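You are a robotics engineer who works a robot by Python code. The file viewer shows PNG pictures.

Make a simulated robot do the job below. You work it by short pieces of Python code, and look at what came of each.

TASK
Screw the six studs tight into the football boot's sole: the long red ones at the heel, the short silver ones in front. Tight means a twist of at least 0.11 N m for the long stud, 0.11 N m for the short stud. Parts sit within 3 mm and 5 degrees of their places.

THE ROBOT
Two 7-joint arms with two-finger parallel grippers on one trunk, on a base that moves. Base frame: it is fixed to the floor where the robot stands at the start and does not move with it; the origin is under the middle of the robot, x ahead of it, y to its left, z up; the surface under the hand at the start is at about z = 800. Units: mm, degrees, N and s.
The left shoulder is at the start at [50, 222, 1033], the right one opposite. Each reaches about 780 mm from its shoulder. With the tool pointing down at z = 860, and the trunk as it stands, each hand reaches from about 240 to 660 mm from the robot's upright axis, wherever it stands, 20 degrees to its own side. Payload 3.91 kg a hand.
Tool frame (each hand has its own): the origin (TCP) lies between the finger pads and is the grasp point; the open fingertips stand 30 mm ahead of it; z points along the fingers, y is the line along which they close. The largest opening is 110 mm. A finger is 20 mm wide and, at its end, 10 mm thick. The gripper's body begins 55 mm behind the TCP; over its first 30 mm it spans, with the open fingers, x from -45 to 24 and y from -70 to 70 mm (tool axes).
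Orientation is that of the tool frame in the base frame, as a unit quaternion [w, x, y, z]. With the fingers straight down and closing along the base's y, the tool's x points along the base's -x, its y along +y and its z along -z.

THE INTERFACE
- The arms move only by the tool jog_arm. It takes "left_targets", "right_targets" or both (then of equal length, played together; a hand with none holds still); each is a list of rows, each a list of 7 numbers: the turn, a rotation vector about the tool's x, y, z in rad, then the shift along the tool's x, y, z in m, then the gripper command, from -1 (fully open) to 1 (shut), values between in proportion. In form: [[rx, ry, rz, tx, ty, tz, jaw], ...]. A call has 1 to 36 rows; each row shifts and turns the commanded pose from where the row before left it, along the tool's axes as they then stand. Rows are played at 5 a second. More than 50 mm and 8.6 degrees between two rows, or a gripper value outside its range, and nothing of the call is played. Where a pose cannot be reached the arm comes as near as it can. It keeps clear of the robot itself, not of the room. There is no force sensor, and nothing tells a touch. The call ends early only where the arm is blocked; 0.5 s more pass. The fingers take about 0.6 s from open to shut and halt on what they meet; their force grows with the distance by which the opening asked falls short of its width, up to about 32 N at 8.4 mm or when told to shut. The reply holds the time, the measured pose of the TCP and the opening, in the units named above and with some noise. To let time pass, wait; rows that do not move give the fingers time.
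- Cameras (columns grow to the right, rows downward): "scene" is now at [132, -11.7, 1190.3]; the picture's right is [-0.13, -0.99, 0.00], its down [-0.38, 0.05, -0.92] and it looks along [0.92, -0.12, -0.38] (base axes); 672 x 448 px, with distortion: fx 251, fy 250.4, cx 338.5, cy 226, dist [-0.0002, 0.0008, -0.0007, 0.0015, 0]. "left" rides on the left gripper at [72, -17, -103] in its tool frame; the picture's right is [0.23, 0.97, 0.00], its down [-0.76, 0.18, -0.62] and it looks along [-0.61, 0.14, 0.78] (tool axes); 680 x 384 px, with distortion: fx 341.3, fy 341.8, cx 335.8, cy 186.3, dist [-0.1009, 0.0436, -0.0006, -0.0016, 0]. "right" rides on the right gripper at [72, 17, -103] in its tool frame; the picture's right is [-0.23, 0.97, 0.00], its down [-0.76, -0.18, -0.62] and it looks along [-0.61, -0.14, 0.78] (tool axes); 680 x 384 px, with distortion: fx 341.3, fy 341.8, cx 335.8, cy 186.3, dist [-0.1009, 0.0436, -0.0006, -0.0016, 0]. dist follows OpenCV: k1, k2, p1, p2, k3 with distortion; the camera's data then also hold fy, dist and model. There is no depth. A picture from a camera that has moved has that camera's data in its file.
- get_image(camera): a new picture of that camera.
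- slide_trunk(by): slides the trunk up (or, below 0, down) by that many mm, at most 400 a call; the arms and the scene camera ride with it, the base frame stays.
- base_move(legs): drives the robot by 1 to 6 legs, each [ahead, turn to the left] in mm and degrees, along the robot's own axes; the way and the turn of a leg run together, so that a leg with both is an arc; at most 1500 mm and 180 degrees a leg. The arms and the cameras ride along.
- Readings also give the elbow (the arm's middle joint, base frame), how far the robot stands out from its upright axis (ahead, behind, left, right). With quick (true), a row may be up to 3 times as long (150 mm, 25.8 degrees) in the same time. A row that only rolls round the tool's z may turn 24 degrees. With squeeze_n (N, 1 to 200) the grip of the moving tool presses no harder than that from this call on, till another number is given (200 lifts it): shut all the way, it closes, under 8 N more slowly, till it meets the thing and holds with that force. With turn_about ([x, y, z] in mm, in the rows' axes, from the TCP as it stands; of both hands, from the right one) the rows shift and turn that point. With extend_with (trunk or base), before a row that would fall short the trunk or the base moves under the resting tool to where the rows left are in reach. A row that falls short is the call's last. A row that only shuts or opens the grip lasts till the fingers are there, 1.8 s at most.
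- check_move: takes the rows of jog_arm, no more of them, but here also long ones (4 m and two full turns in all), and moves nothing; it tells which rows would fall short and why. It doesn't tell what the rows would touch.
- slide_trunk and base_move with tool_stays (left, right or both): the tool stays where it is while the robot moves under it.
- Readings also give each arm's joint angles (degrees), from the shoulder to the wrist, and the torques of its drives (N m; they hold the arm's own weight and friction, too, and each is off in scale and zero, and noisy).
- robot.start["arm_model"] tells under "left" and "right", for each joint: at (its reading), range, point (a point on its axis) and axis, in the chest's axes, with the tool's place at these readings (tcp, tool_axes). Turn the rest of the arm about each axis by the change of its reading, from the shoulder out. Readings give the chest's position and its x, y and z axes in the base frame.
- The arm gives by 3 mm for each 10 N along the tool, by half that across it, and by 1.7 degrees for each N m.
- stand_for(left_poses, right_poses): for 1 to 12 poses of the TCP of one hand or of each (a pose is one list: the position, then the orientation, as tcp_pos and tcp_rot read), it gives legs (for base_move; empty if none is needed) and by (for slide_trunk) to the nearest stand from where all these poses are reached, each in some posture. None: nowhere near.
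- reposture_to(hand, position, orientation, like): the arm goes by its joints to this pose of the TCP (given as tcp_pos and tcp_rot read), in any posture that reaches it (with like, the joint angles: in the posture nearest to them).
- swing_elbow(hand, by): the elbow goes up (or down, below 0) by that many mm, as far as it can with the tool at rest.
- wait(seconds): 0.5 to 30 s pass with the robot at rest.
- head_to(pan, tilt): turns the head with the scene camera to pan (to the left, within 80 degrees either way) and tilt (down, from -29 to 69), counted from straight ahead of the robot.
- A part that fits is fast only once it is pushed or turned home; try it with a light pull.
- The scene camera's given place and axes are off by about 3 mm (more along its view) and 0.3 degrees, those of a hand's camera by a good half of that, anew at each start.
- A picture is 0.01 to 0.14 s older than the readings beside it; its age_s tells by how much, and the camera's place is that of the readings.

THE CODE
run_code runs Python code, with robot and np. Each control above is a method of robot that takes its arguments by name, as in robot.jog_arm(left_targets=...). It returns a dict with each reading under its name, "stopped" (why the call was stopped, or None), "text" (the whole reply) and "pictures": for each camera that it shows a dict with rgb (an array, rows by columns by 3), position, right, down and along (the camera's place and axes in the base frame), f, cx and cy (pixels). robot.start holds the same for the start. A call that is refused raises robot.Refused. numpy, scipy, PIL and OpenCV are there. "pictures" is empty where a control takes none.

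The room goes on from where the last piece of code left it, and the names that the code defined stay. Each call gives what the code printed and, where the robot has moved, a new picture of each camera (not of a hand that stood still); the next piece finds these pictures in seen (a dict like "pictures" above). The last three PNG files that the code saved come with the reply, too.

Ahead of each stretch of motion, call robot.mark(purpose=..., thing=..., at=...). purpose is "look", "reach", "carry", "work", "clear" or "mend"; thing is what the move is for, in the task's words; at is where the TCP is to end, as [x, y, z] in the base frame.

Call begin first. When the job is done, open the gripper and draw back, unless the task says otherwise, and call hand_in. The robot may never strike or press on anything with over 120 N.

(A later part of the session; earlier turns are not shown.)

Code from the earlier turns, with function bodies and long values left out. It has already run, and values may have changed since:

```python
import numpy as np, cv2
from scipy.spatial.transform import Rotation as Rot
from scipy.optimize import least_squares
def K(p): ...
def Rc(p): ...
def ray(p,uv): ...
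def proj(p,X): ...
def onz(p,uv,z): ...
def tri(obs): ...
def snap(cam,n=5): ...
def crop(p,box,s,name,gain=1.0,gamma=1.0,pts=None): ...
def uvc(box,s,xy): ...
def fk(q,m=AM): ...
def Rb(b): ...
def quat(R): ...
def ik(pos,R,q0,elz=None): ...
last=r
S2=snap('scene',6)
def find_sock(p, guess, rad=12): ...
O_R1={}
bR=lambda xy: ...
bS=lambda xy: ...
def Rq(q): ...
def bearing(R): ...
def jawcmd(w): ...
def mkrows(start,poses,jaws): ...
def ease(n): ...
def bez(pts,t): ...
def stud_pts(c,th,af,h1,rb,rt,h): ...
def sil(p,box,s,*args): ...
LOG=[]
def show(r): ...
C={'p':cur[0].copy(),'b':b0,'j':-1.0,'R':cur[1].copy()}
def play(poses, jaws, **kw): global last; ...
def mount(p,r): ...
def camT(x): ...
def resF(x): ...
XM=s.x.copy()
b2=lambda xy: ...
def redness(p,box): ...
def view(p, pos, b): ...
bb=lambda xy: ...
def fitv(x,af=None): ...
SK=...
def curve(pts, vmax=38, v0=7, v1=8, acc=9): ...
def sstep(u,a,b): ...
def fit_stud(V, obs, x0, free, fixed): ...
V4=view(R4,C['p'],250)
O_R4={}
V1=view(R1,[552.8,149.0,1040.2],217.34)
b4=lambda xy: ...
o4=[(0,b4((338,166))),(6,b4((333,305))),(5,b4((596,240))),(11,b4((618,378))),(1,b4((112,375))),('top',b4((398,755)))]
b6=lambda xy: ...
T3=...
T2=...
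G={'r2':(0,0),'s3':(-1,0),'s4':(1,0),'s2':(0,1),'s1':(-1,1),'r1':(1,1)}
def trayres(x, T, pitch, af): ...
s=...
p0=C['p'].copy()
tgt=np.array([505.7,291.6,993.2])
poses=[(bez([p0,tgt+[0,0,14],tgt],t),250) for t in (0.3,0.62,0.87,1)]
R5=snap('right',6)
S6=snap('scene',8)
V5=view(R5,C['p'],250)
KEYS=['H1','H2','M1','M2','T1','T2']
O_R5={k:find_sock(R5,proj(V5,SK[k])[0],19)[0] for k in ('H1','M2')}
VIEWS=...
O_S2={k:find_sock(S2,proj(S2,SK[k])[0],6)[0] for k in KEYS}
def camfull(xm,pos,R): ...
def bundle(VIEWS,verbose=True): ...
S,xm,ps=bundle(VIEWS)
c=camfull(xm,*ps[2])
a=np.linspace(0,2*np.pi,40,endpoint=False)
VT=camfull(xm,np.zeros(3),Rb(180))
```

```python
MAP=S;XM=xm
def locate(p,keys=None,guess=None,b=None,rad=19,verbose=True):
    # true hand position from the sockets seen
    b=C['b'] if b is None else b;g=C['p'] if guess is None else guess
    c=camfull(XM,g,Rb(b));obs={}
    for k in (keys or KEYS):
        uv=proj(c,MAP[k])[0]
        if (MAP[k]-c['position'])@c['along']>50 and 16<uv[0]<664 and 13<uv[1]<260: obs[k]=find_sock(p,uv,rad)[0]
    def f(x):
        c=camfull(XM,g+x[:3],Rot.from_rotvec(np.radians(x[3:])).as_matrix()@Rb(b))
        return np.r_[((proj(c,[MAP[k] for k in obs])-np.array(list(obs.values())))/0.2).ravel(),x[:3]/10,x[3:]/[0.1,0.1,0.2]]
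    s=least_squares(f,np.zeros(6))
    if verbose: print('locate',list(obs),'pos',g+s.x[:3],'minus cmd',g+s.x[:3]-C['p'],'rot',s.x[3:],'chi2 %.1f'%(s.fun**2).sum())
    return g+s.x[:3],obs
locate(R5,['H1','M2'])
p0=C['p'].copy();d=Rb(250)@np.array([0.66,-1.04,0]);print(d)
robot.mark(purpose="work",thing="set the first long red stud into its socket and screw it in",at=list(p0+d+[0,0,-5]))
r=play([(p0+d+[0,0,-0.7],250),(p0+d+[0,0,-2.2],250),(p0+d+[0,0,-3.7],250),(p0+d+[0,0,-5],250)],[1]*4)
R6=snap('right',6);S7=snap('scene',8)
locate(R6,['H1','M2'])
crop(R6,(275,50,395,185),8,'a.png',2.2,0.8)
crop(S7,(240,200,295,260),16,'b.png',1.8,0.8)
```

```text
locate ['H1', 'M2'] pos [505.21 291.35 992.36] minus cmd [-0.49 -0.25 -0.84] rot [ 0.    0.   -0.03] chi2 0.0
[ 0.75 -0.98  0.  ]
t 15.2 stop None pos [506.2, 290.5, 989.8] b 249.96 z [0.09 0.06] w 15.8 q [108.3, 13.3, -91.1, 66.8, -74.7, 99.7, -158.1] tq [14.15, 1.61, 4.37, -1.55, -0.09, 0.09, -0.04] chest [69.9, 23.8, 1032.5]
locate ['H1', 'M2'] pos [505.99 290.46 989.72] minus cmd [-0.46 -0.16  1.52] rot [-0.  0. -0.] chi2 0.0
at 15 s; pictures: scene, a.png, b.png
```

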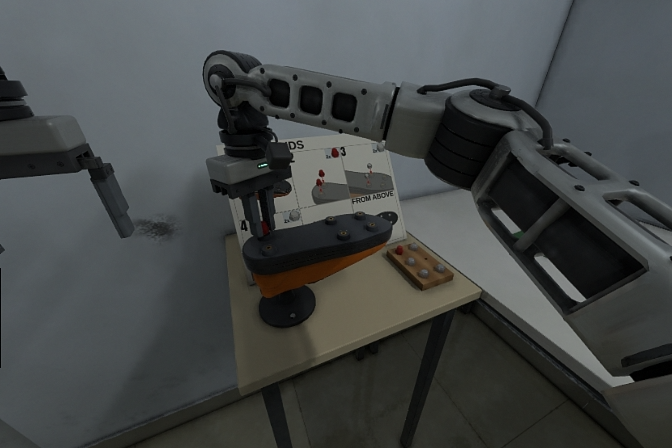

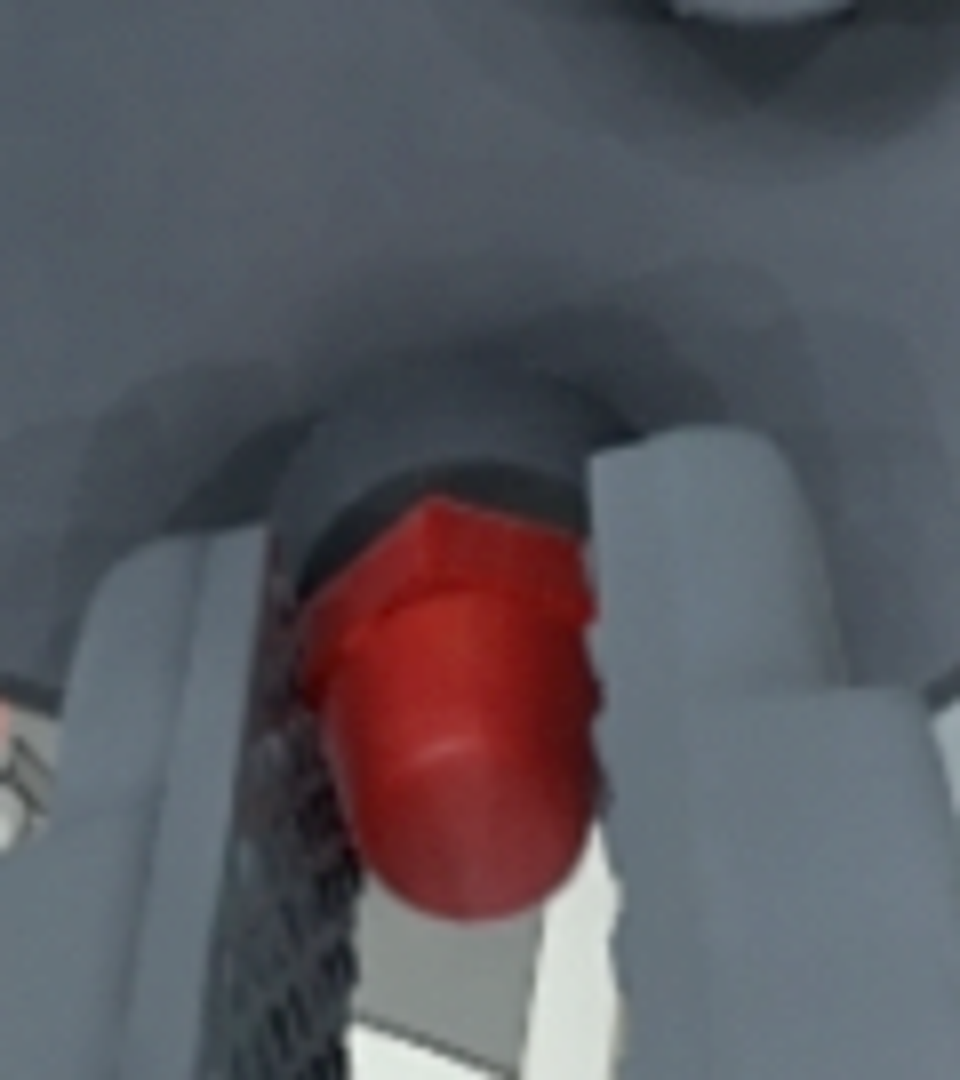

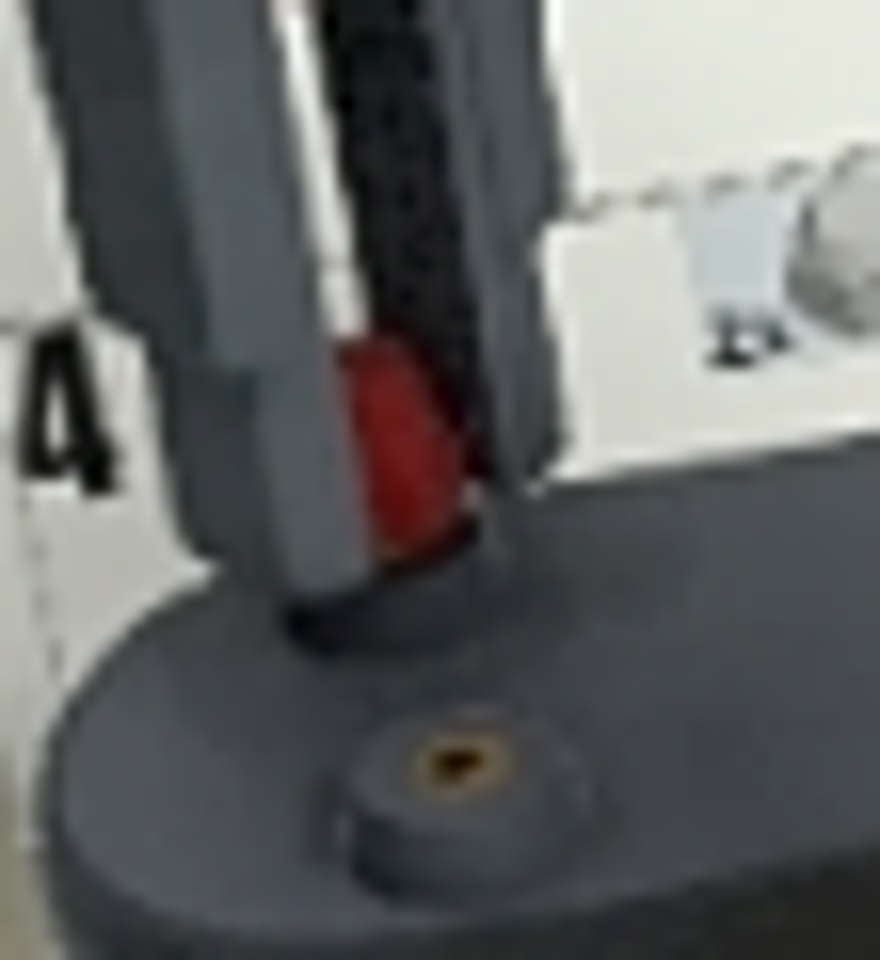

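```python
def roll(total,off=(0,0),step=20,jaw=None,**kw):
    # clockwise (seen from above) for total>0, about the point off (tool xy)
    global last
    jaw=C['j'] if jaw is None else jaw
    n=int(np.ceil(abs(total)/step));a=np.radians(total/n)
    rows=[[0,0,float(a),0,0,0,float(jaw)]]*n
    if abs(off[0])+abs(off[1])>0: kw['turn_about']=[float(off[0]),float(off[1]),0.]
    r=robot.jog_arm(right_targets=rows,**kw)
    o=np.array([off[0],off[1],0.]);ax=C['p']+C['R']@o
    C['b']-=total;C['R']=Rb(C['b']);C['p']=ax-C['R']@o;C['j']=jaw
    last=r;LOG.append({k:v for k,v in r.items() if k!='pictures'});show(r)
    return r
OFF=(-0.9,-0.1)
r=roll(120,OFF)
print(r['text'].split('\n')[13] if r['stopped'] is None else r['text'], C)
R7=snap('right',6);S8=snap('scene',8)
crop(R7,(200,20,480,230),4,'a.png',2.2,0.8,pts=proj(camfull(XM,C['p'],C['R']),[MAP[k] for k in KEYS]))
crop(S8,(240,200,295,260),16,'b.png',1.8,0.8)
```

```text
t 16.8 stop None pos [505.0, 291.5, 988.8] b 130.20 z [ 0.06 -0.15] w 15.8 q [114.1, 12.2, -101.6, 66.3, -66.0, 94.1, -40.5] tq [14.79, 1.31, 3.37, -3.25, -0.31, -0.37, -0.02] chest [69.7, 23.4, 1034.1]
right joints allow a turn about the tool's z of: [230.0, -130.0] {'p': array([506.35, 292.19, 988.2 ]), 'b': 130, 'j': 1, 'R': array([[-0.64,  0.77,  0.  ],
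       [ 0.77,  0.64,  0.  ],
       [ 0.  ,  0.  , -1.  ]])}
at 17 s; pictures: scene, right, a.png, b.png
```

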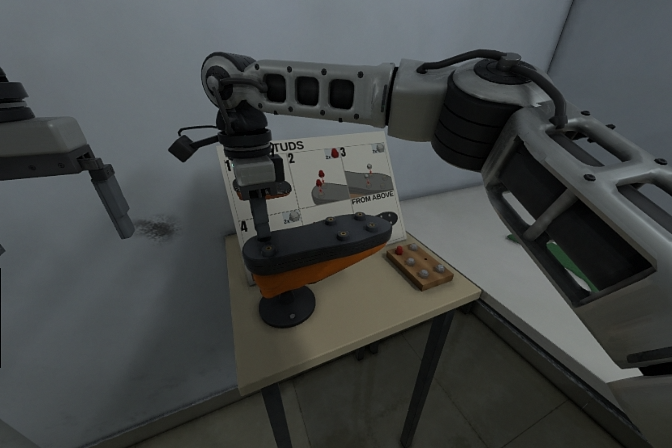

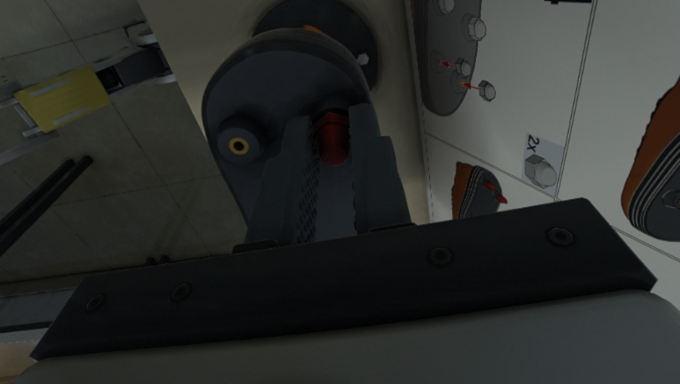

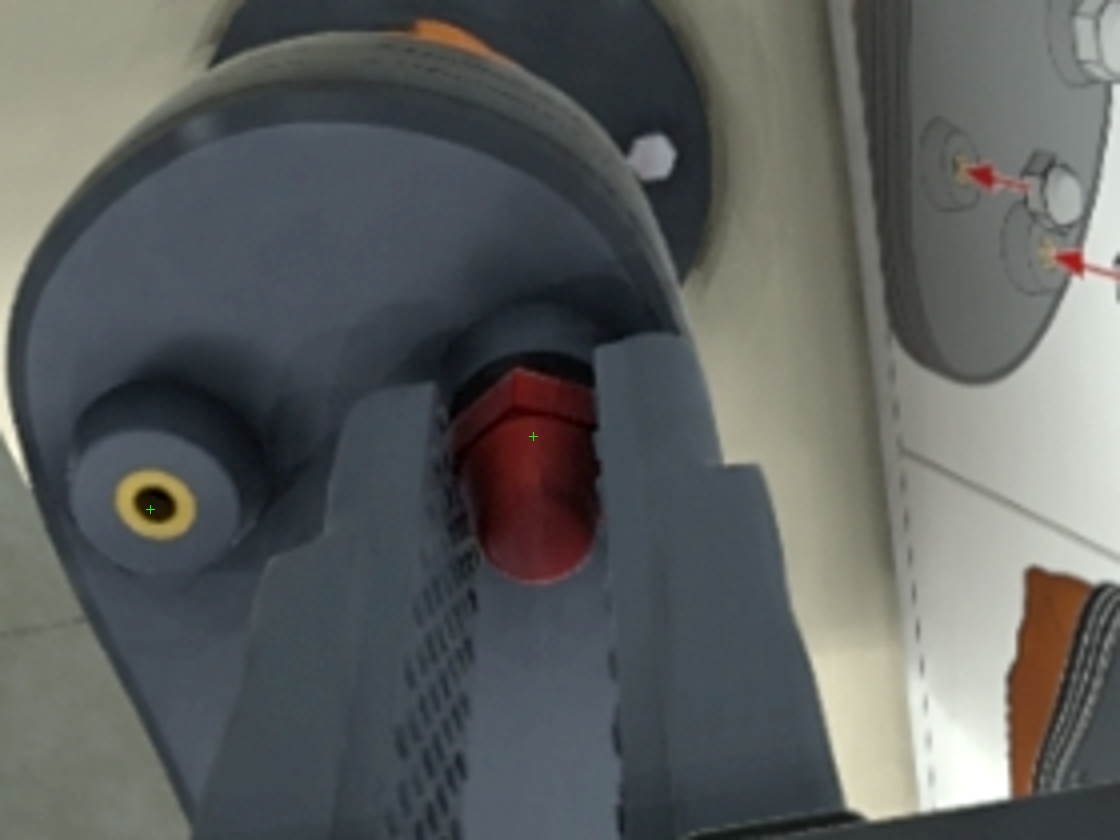

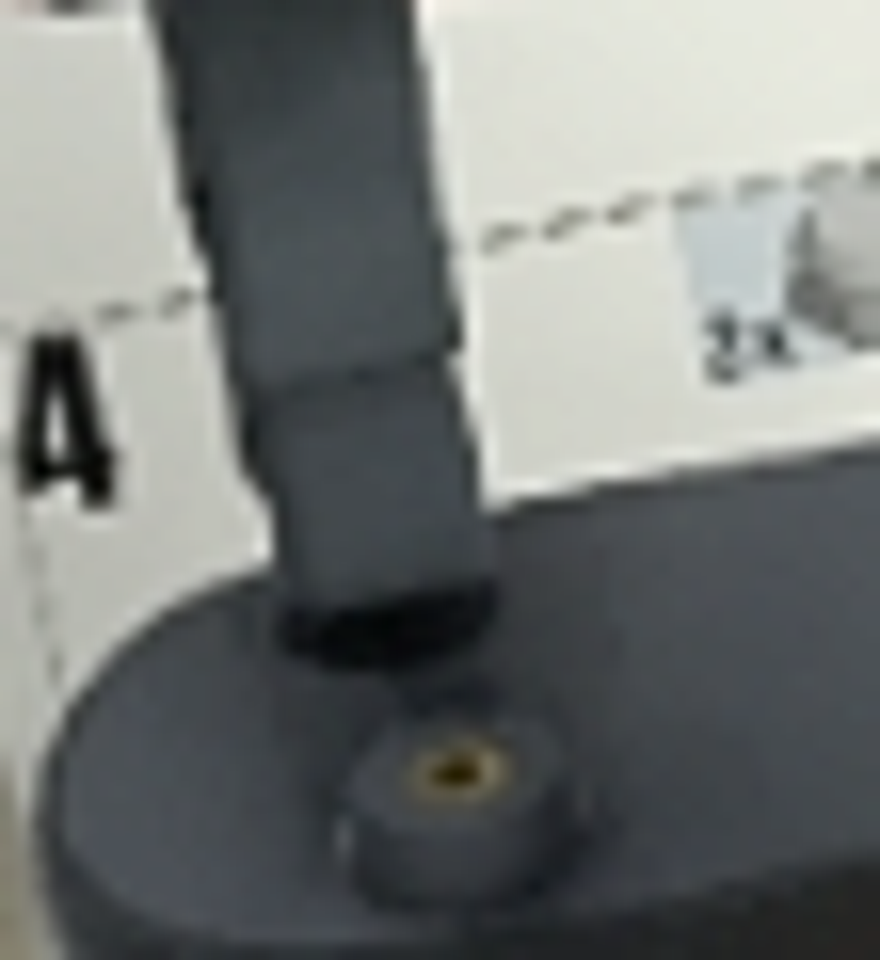

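```python
locate(R7,['H1'])
r=roll(200,OFF)
print(r['text'].split('\n')[13] if r['stopped'] is None else r['text'], C['p'])
R8=snap('right',6);S9=snap('scene',8)
crop(R8,(200,20,480,230),4,'a.png',2.2,0.8,pts=proj(camfull(XM,C['p'],C['R']),[MAP[k] for k in KEYS]))
crop(S9,(240,200,295,260),16,'b.png',1.8,0.8)
crop(R8,(275,50,395,185),8,'c.png',2.2,0.8)
```

```text
locate ['H1'] pos [506.04 291.5  988.69] minus cmd [-0.31 -0.69  0.49] rot [-0.  0.  0.] chi2 0.0
t 19.2 stop None pos [506.4, 290.9, 988.1] b 289.79 z [-0.06  0.32] w 15.8 q [128.1, 6.5, -127.6, 66.9, -42.3, 81.2, 150.9] tq [15.63, 1.61, 2.15, -4.72, -0.16, 0.03, -0.07] chest [69.8, 23.7, 1033.7]
right joints allow a turn about the tool's z of: [30.0, -330.0] [507.07 290.56 988.2 ]
at 19 s; pictures: scene, right, a.png, b.png, c.png
```

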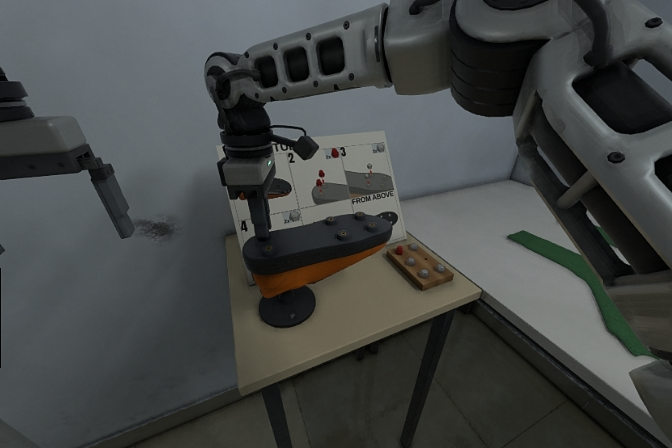

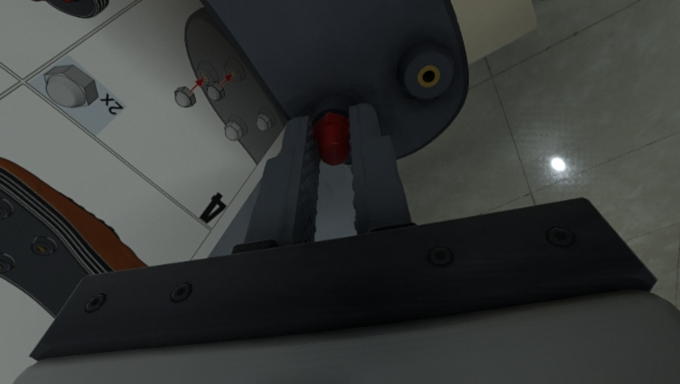

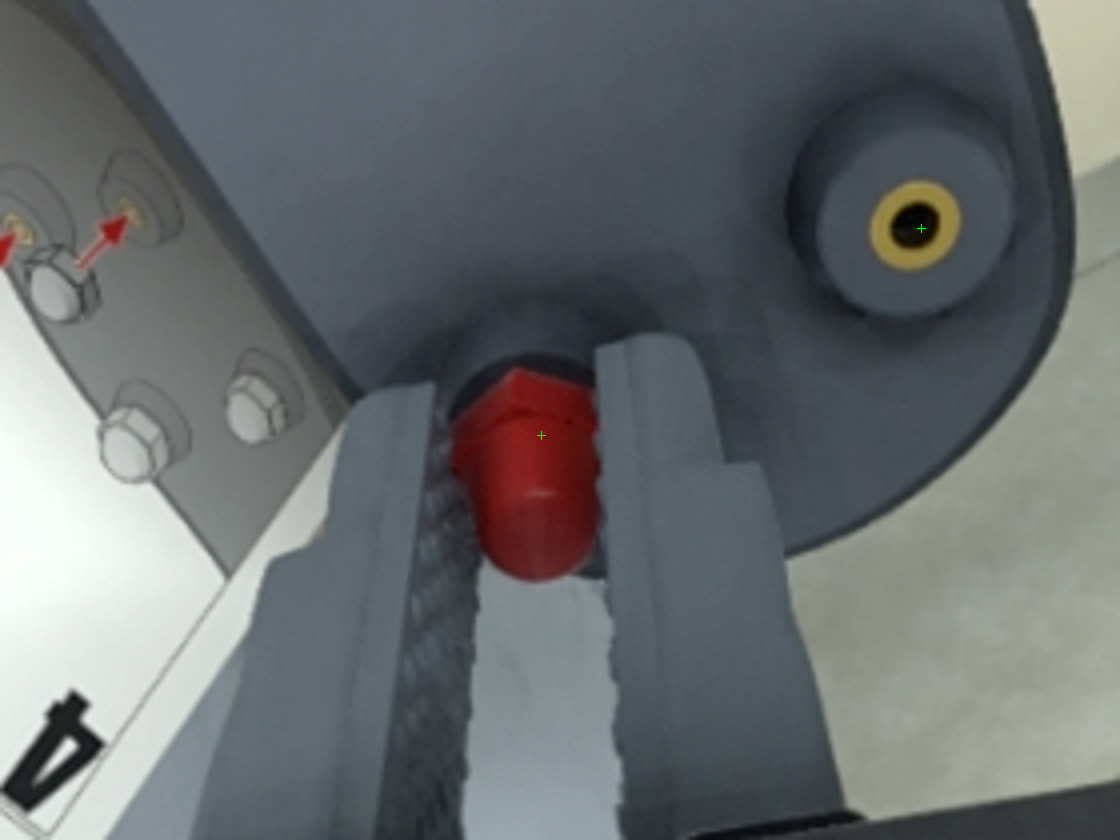

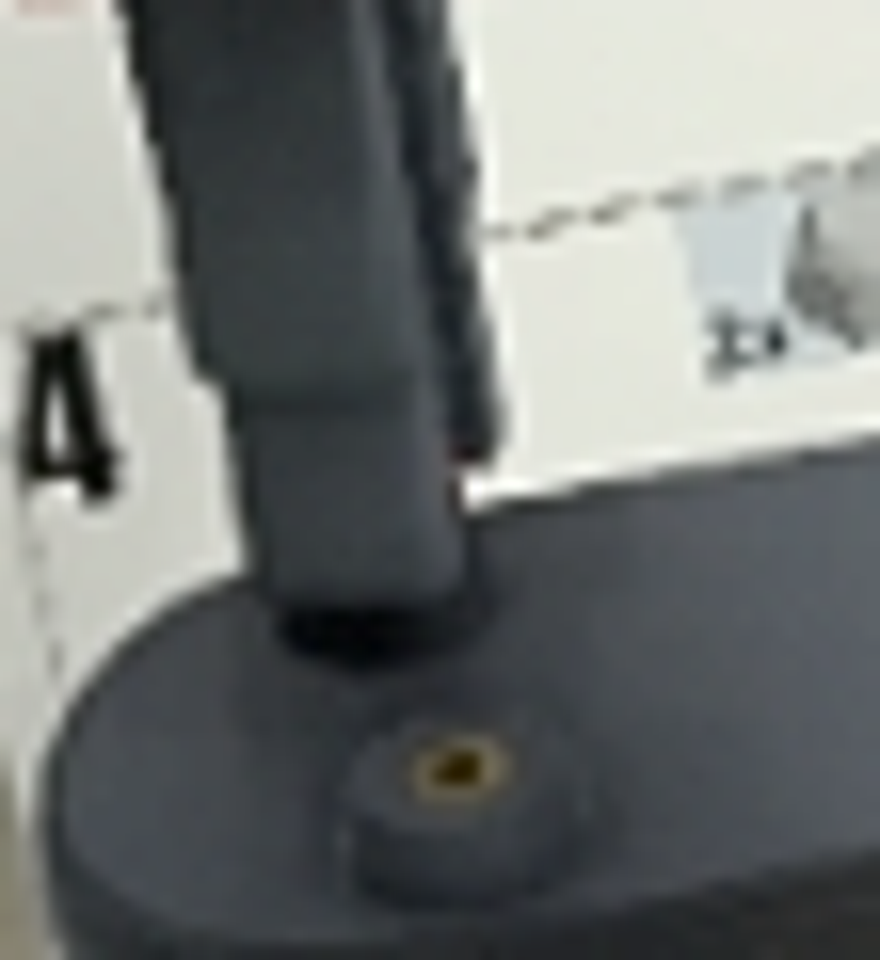

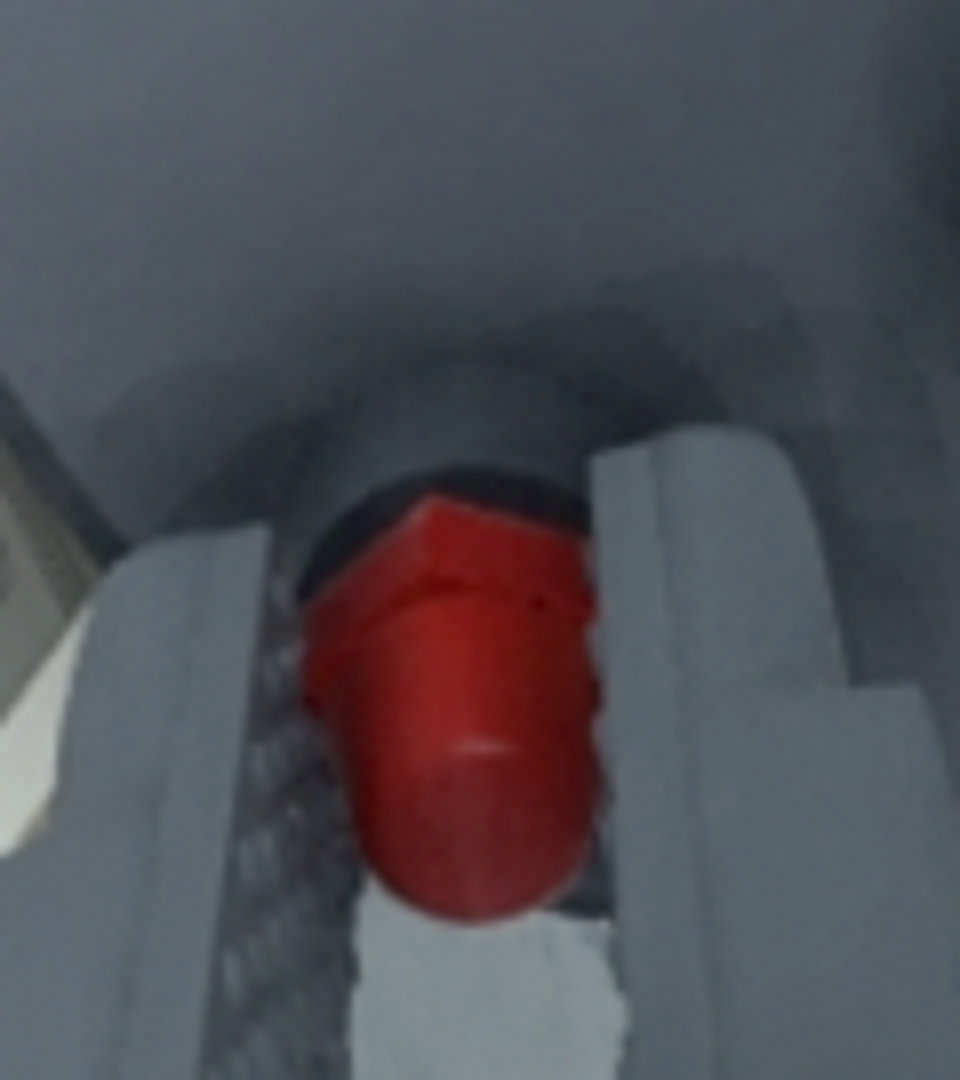

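```python
pa,oa=locate(R8,['H1'])
p0=C['p'].copy()
r=play([(p0+[0,0,1.5],C['b']),(p0+[0,0,3.0],C['b'])],[1,1])
R9=snap('right',6)
pb,ob=locate(R9,['H1'],guess=p0);print(oa,ob)
crop(R9,(275,50,395,185),8,'c.png',2.2,0.8)
```

```text
locate ['H1'] pos [506.43 290.7  988.45] minus cmd [-0.63  0.14  0.25] rot [-0.  0. -0.] chi2 0.0
t 19.8 stop None pos [506.4, 290.9, 988.1] b 289.95 z [-0.28  0.19] w 15.8 q [128.1, 6.6, -127.5, 67.0, -42.3, 81.2, 150.8] tq [18.27, 3.6, 3.27, -5.66, -0.21, 0.54, -0.07] chest [70.0, 23.8, 1034.1]
locate ['H1'] pos [506.49 290.61 988.41] minus cmd [-0.58  0.05 -2.79] rot [-0.  0. -0.] chi2 0.0
{'H1': array([428.28,  75.81])} {'H1': array([428.38,  76.07])}
at 20 s; pictures: scene, c.png
```

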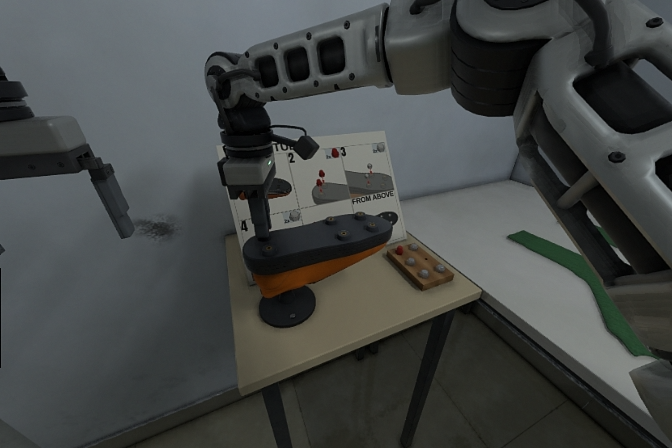

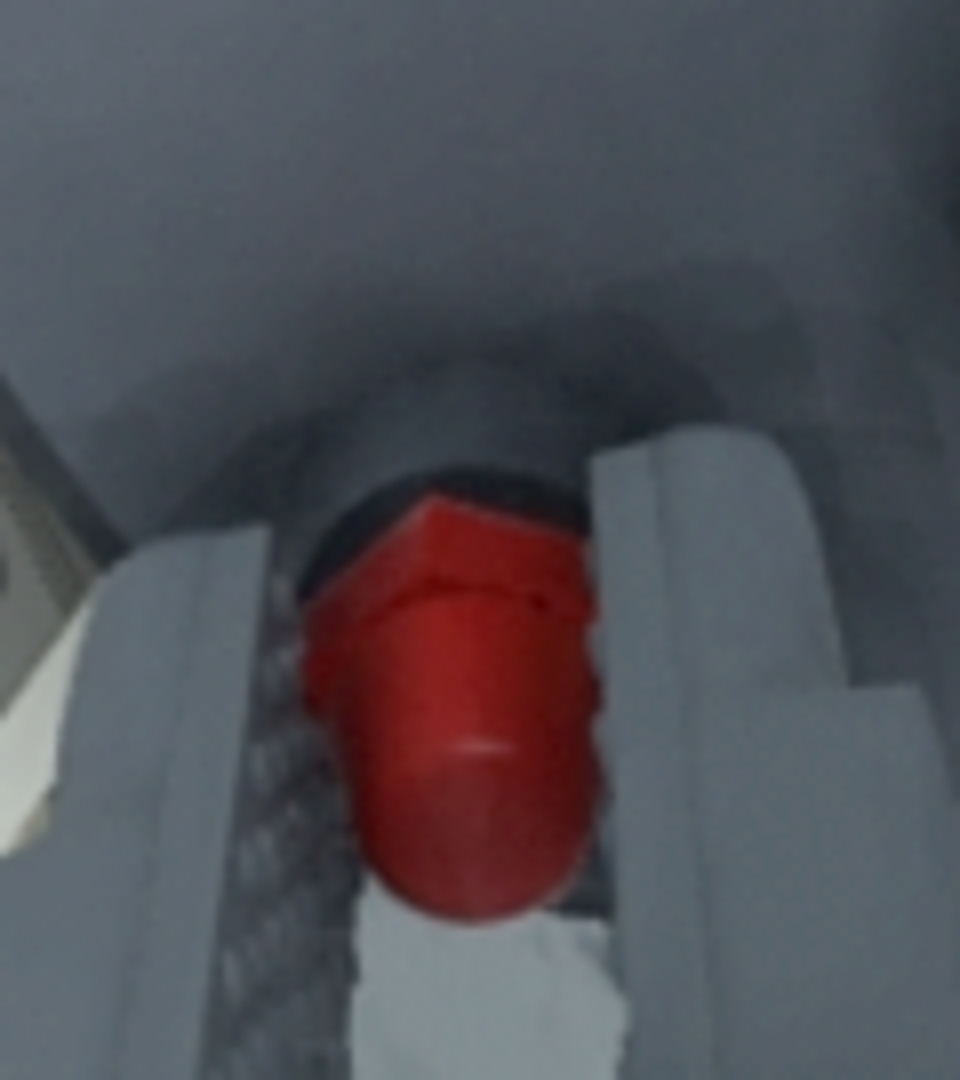

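```python
class Seq:
    def __init__(s): s.p=C['p'].copy();s.b=C['b'];s.j=C['j'];s.poses=[];s.jaws=[]
    def add(s,p=None,b=None,j=None):
        if p is not None: s.p=np.array(p,float)
        if b is not None: s.b=b
        if j is not None: s.j=j
        s.poses.append((s.p.copy(),s.b));s.jaws.append(s.j);return s
    def roll(s,total,step=23.5):
        n=int(np.ceil(abs(total)/step))
        for i in range(n): s.add(b=s.b-total/n)
        return s
    def run(s,**kw):
        global last
        rows=mkrows((C['p'],C['R']),[(p,Rb(b)) for p,b in s.poses],s.jaws)
        rows=[[0.0 if abs(v)<1e-9 else v for v in row] for row in rows]
        r=robot.jog_arm(right_targets=rows,**kw)
        C['p']=s.p.copy();C['b']=s.b;C['R']=Rb(s.b);C['j']=s.j
        last=r;LOG.append({k:v for k,v in r.items() if k!='pictures'});show(r)
        if r['stopped']: print(r['text'])
        return r
OPEN=jawcmd(28)
s=Seq();s.add(p=C['p']-[0,0,2.2]);s.add(j=OPEN);s.add(p=[506.93,291.45,989.2],b=s.b+8);s.roll(-292)
r=s.run()
R10=snap('right',6)
locate(R10,['H1','M2'])
crop(R10,(275,50,395,185),8,'c.png',2.2,0.8)
```

```text
t 23.6 stop None pos [507.5, 292.7, 989.0] b 230.05 z [-0.2   0.16] w 27.9 q [109.1, 13.1, -92.6, 66.2, -73.5, 98.9, -138.8] tq [15.5, 1.44, 4.33, -2.02, 0.06, 0.04, -0.09] chest [69.9, 23.4, 1033.9]
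locate ['H1', 'M2'] pos [507.44 291.83 989.3 ] minus cmd [0.51 0.38 0.1 ] rot [ 0.    0.   -0.07] chi2 0.1
at 24 s; pictures: scene, right, c.png
```

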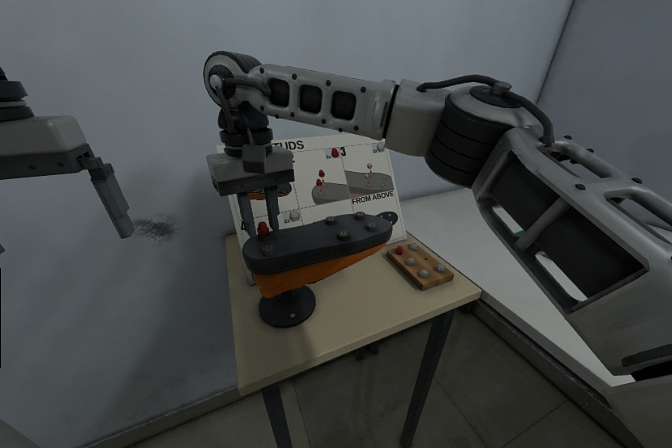

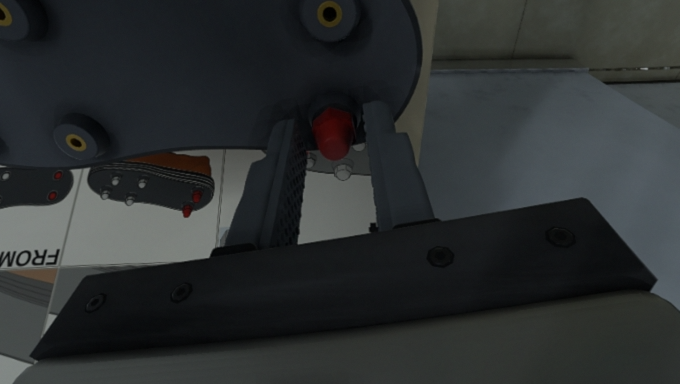

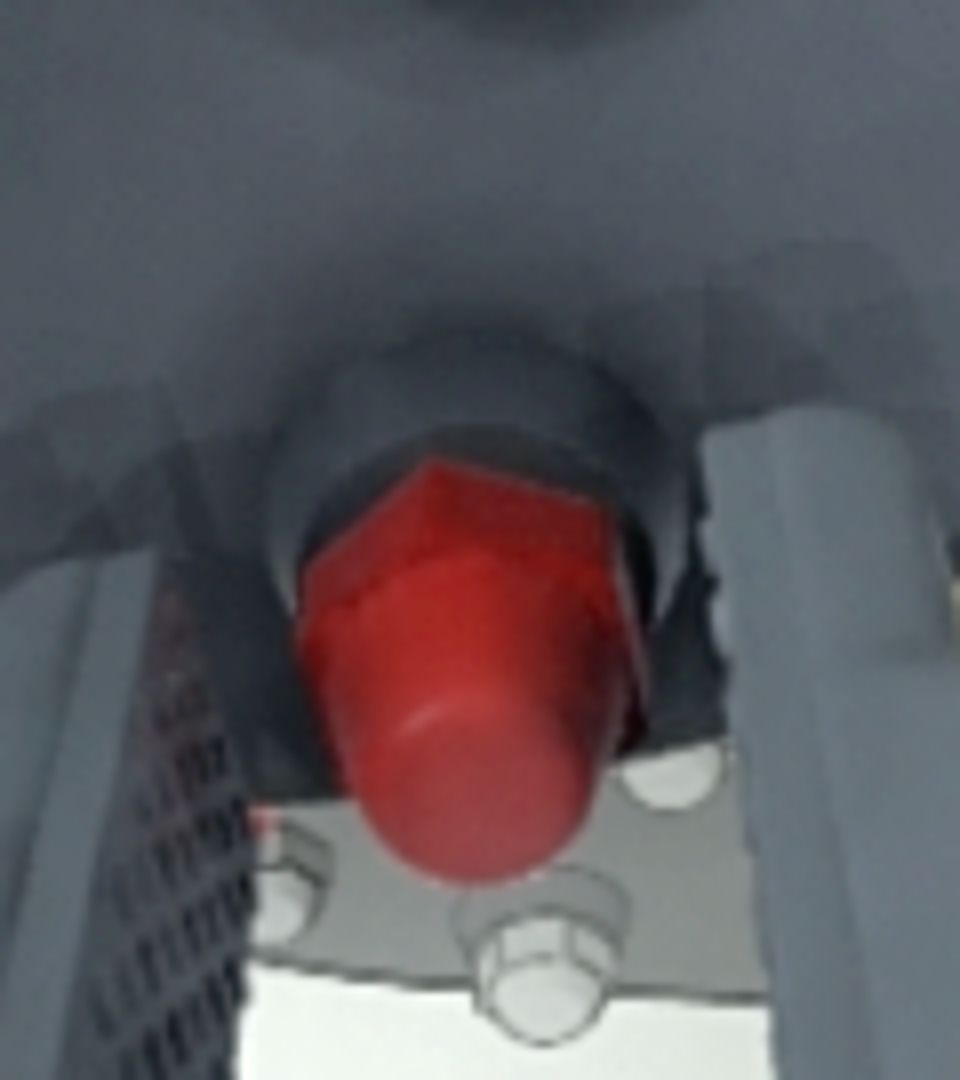

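```python
pt,_=locate(R10,['H1','M2'])
b8=lambda xy:uvc((275,50),8,xy)
c=camfull(XM,pt,Rb(C['b']))
o=[(0,b8((433,455))),(5,b8((610,505))),(1,b8((305,568))),(10,b8((648,705))),('top',b8((472,790)))]
d,res,_=fit_stud(c,o,[957,200,17,8,18.5],['cz','th','af','h1','h'],{'cx':MAP['H2'][0],'cy':MAP['H2'][1]});print({k:round(float(v),2) for k,v in d.items()},res.round(1),'gap',d['cz']-MAP['H2'][2])
s=Seq();s.add(p=C['p']+np.r_[MAP['H2'][:2],988.4]-pt);s.add(j=1);s.roll(150,22)
r=s.run()
R11=snap('right',6)
locate(R11,['H1'])
crop(R11,(275,50,395,185),8,'c.png',2.2,0.8)
```

```text
locate ['H1', 'M2'] pos [507.44 291.83 989.3 ] minus cmd [0.51 0.38 0.1 ] rot [ 0.    0.   -0.07] chi2 0.1
{'cx': 506.44, 'cy': 291.24, 'cz': 957.58, 'th': 199.6, 'af': 17.05, 'h1': 4.75, 'h': 18.04} [ 0.1  0.  -0.2  0.  -0.3 -0.1 -0.1  0.   0.1  0. ] gap 2.7685990789960897
t 26.1 stop None pos [507.0, 289.8, 987.9] b 79.61 z [0. 0.] w 15.8 q [117.0, 11.9, -106.6, 66.9, -61.9, 91.3, 9.1] tq [15.86, 0.33, 4.54, -2.61, 0.56, 0.16, -0.09] chest [70.1, 23.5, 1033.9]
locate ['H1'] pos [500.48 294.51 988.03] minus cmd [-5.46  3.64 -0.28] rot [ 0.  0. -0.] chi2 0.4
at 26 s; pictures: scene, right, c.png
```

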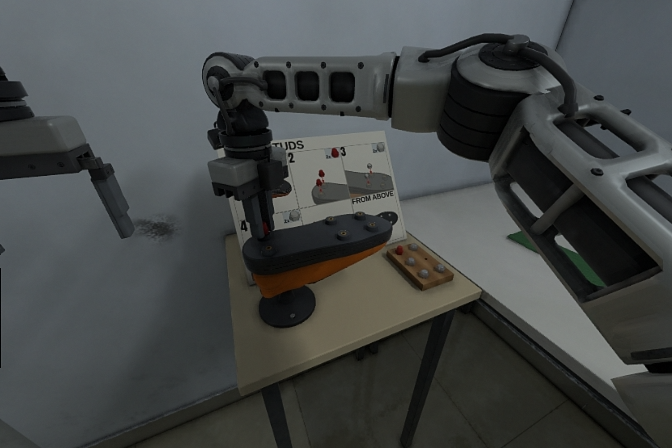

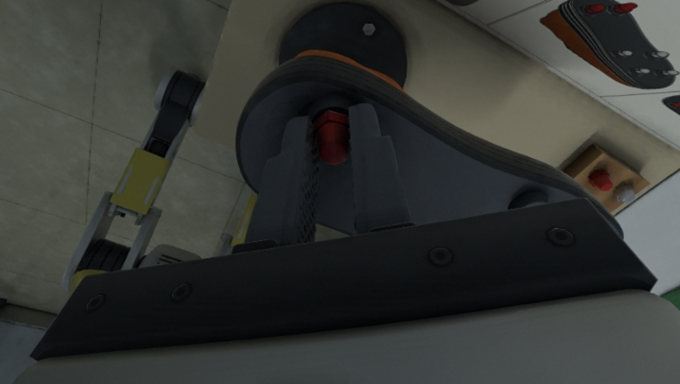

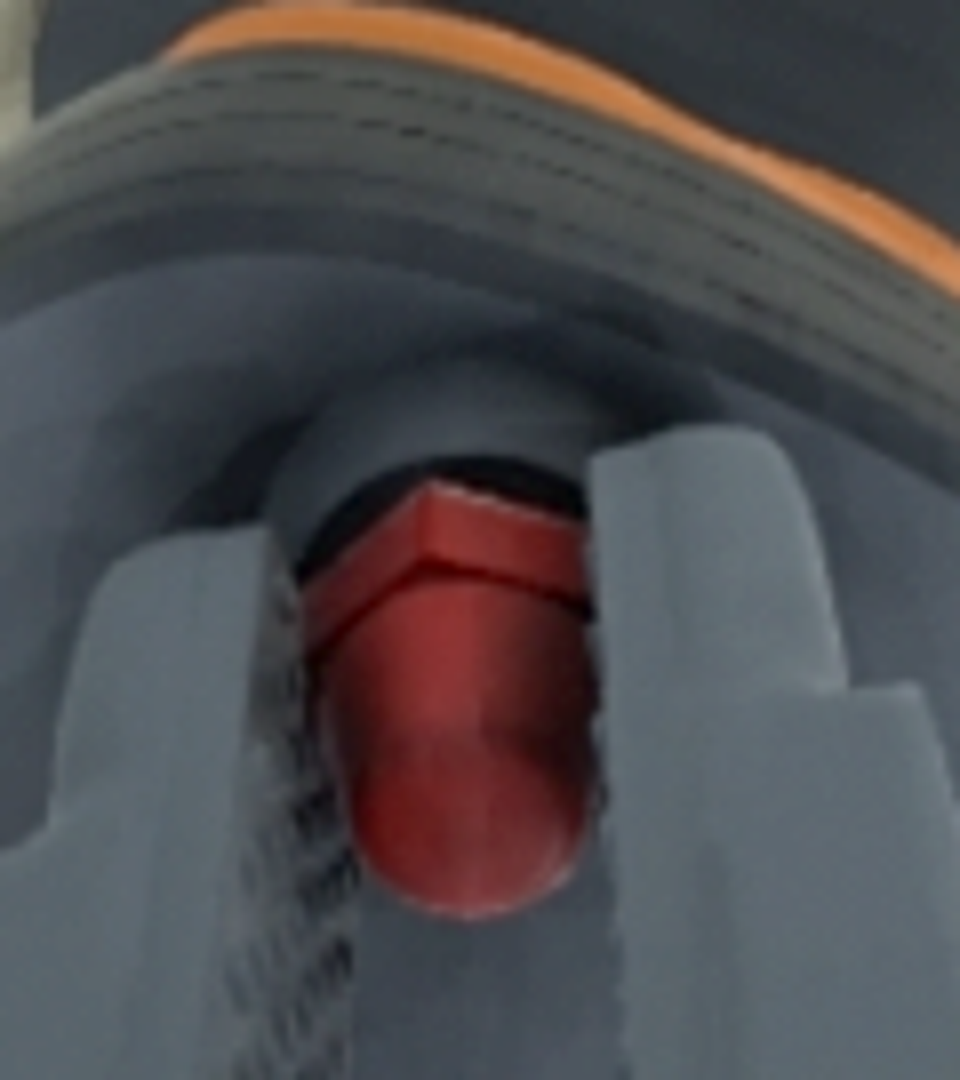

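```python
s=Seq();s.roll(150,22);s.add(j=OPEN);s.add(p=C['p']+[0,0,-1.3],b=s.b+8);s.roll(-292)
r=s.run()
R12=snap('right',6)
pt,_=locate(R12,['H1','M2'])
crop(R12,(275,50,395,185),8,'c.png',2.2,0.8)
```

```text
t 31.0 stop None pos [506.5, 289.9, 987.4] b 229.80 z [0.22 0.36] w 28.3 q [109.1, 13.4, -92.5, 67.1, -73.7, 98.7, -138.0] tq [15.61, 1.44, 4.4, -2.23, 0.06, 0.19, -0.11] chest [71.2, 23.8, 1031.3]
locate ['H1', 'M2'] pos [505.71 291.3  987.69] minus cmd [-0.23  0.43  0.69] rot [ 0.    0.01 -0.17] chi2 0.7
at 31 s; pictures: scene, right, c.png
```

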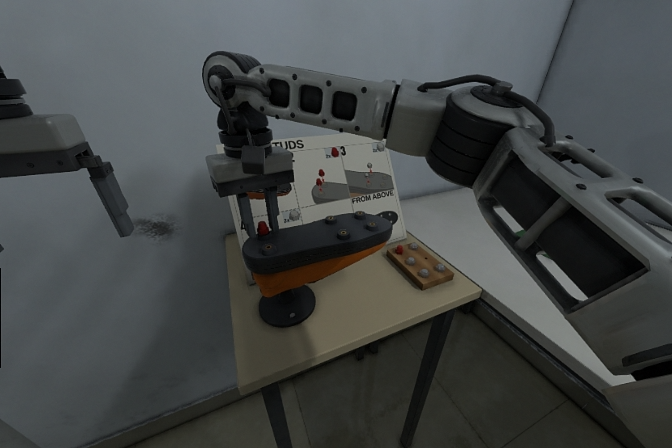

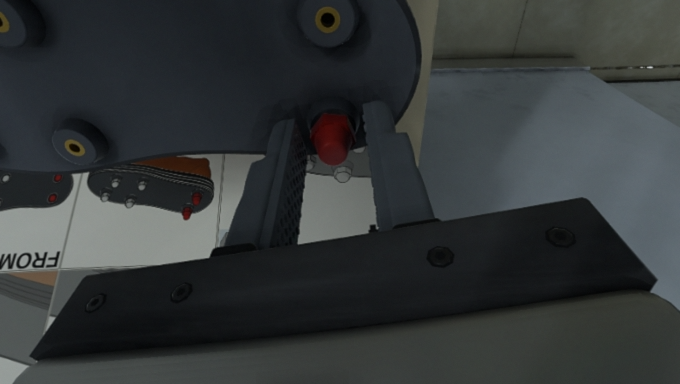

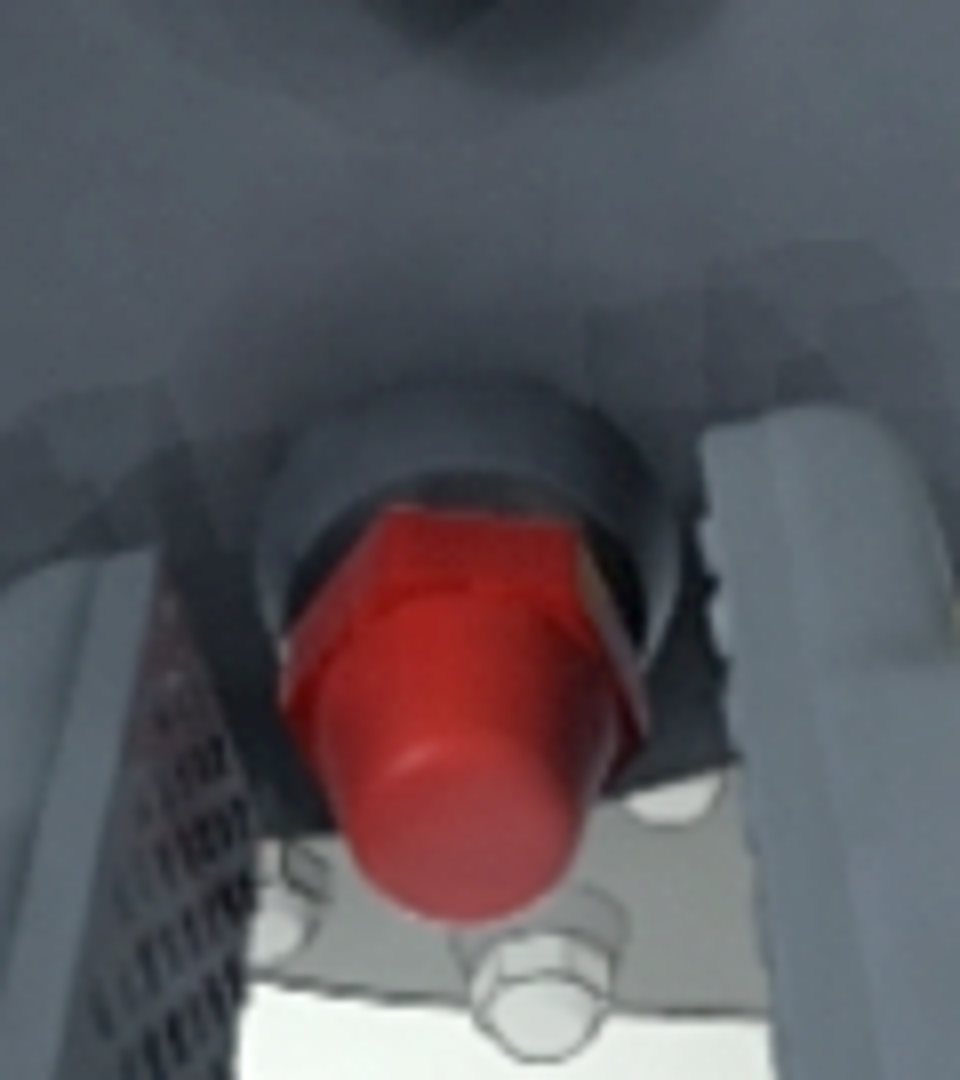

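```python
c=camfull(XM,pt,Rb(C['b']))
o=[(0,b8((388,505))),(5,b8((574,520))),(1,b8((285,648))),(10,b8((648,735))),('top',b8((463,830)))]
d,res,_=fit_stud(c,o,[957,210,17,6,18.5],['cz','th','af','h1','h'],{'cx':MAP['H2'][0],'cy':MAP['H2'][1]});print({k:round(float(v),2) for k,v in d.items()},res.round(1),'gap',d['cz']-MAP['H2'][2])
crop(R10,(305,90,365,170),12,'a.png',2.6,0.7)
crop(R12,(304,95,364,175),12,'b.png',2.6,0.7)
```

```text
{'cx': 506.44, 'cy': 291.24, 'cz': 957.69, 'th': 211.46, 'af': 17.33, 'h1': 6.63, 'h': 17.37} [-0.5  0.3 -0.3  0.4 -0.3 -0.7  0.1 -0.  -0.3 -0. ] gap 2.8776324591922275
at 31 s; pictures: a.png, b.png
```

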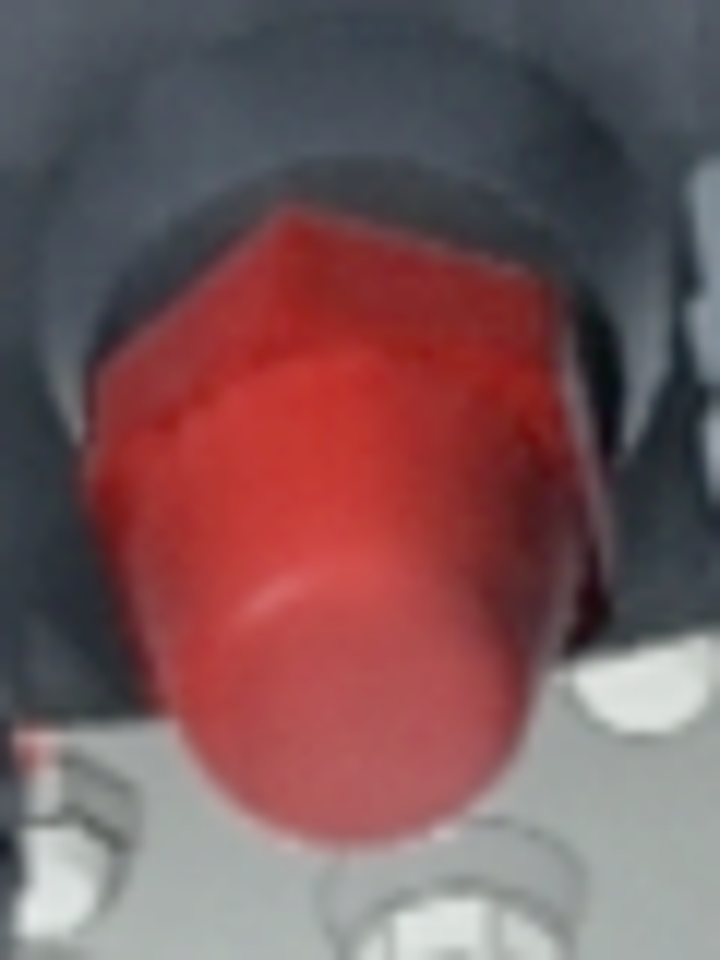

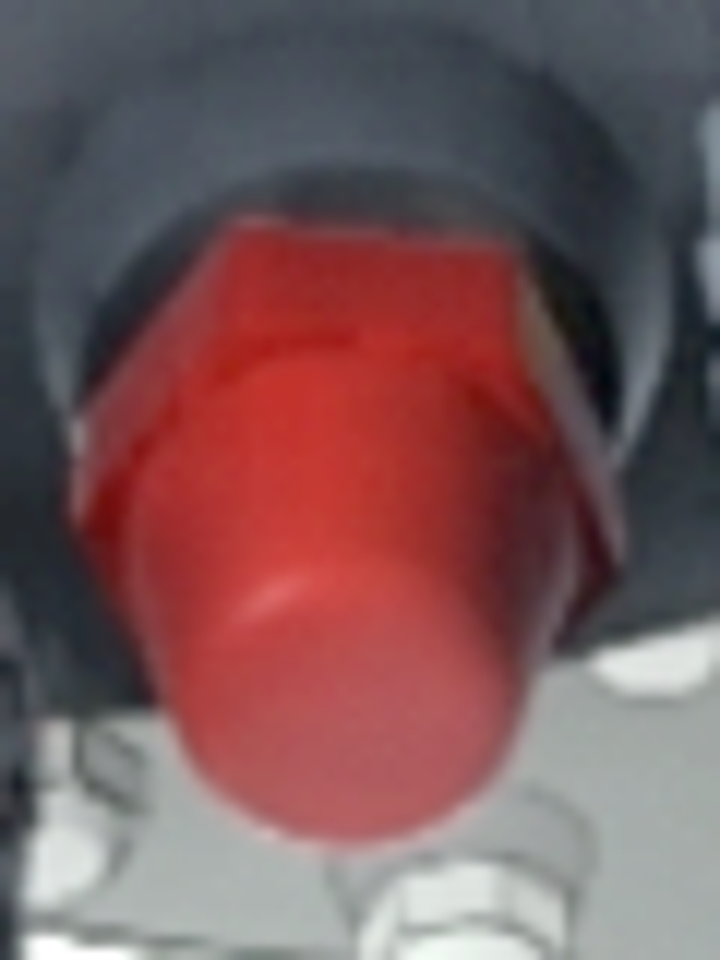

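```python
from scipy.ndimage import map_coordinates
def lin(p): return (p['rgb'].astype(float)/255)**2.2
def edge_pts(ch,uv,nrm,half=2.5,sign=None):
    # sub-pixel strongest gradient along the normals
    t=np.linspace(-half-1,half+1,int(8*(half+1))*2+1);out=[];st=[]
    for q,n in zip(uv,nrm):
        pr=np.array([map_coordinates(c,[q[1]+t*n[1],q[0]+t*n[0]],order=3,prefilter=False,mode='nearest') for c in ch])
        g=np.gradient(pr,t,axis=1)
        g=np.linalg.norm(g,axis=0) if sign is None else sign*g[0]
        m=np.abs(t)<=half;i=np.argmax(np.where(m,g,-1e9))
        w=np.clip(g-0.6*g[i],0,None)*(np.abs(t-t[i])<1.5)
        out.append(q+n*(w@t)/max(w.sum(),1e-9));st.append(g[i])
    return np.array(out),np.array(st)
def circ(c,r,a): return np.c_[c[0]+r*np.cos(a),c[1]+r*np.sin(a),c[2]+0*a]
def normals(uv,cen):
    d=np.gradient(uv,axis=0);n=np.c_[d[:,1],-d[:,0]];n/=np.linalg.norm(n,axis=1)[:,None]
    return n*np.sign(((uv-cen)*n).sum(1))[:,None]
def measure_top(p,c,k,ztop,rt,b,chan=None,half=2.5,dbg=None):
    # height of the stud's top from its far rim, and the boss rim as a local reference
    S=MAP[k];rgb=p['rgb'].astype(float);ch=[rgb[...,i] for i in range(3)]
    a=np.radians(b+np.linspace(-50,50,15));uv=proj(c,circ(S,10,a));n=normals(uv,proj(c,S)[0])
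    e,stg=edge_pts([rgb.mean(2)],uv,n,1.8,sign=1);db=((e-uv)*n).sum(1)
    a2=np.radians(b+180+np.linspace(-55,55,15));zt=ztop
    for it in range(3):
        T=np.r_[S[:2],zt];uv2=proj(c,circ(T,rt,a2));n2=normals(uv2,proj(c,T)[0])
        e2,st2=edge_pts(chan(rgb) if chan else ch,uv2,n2,half if it==0 else 1.5);d2=((e2-uv2)*n2).sum(1)
        J=((proj(c,circ(T+[0,0,1],rt,a2))-uv2)*n2).sum(1);zt+=np.median(d2/J)
    Jb=((proj(c,circ(S+[0,0,1],10,a))-uv)*n).sum(1)
    if dbg: crop(p,(300,90,370,175),12,dbg,2.6,0.7,pts=np.vstack([e,e2]))
    return zt,float(np.median(db/Jb)),np.round(d2,1),np.round(db,1)
redch=lambda rgb:[rgb[...,0]-rgb[...,1]]
for P_,pos,nm in ((R10,[507.44,291.83,989.3],'a.png'),(R12,pt,'b.png')):
    c=camfull(XM,np.array(pos),Rb(230));print(measure_top(P_,c,'H2',975.5,5.6,230,dbg=nm));print(measure_top(P_,c,'H2',975.5,5.6,230,chan=redch)[:2])
```

```text
(np.float64(975.735071225826), -0.06930878168398345, array([-0.2, -0.3, -0.2, -0.2,  0. ,  0. ,  0. ,  0.1, -0. , -0.1, -0. , -0.1,  0.1,  0.4,  0.6]), array([-0.5,  0.2, -0.3,  0.1,  0.3,  0.1,  0.3, -0.1, -0.3, -0.3, -0.3, -0. ,  0.1,  0.3,  0.2]))
(np.float64(975.7296032847199), -0.06930878168398345)
(np.float64(975.1062388975733), 0.1710403480235321, array([-0.3, -0.2, -0.3, -0. , -0.2, -0.2,  0.1, -0. ,  0.1,  0. ,  0.1,  0. ,  0.3,  0.5,  0.7]), array([ 0.3,  0.1,  0.2, -0.1, -0.2, -0.3, -0.3, -0.1, -0.1, -0.2, -0.2, -0.2, -0.2, -0.2, -0. ]))
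(np.float64(975.3335403276493), 0.1710403480235321)
at 31 s; pictures: a.png, b.png
```

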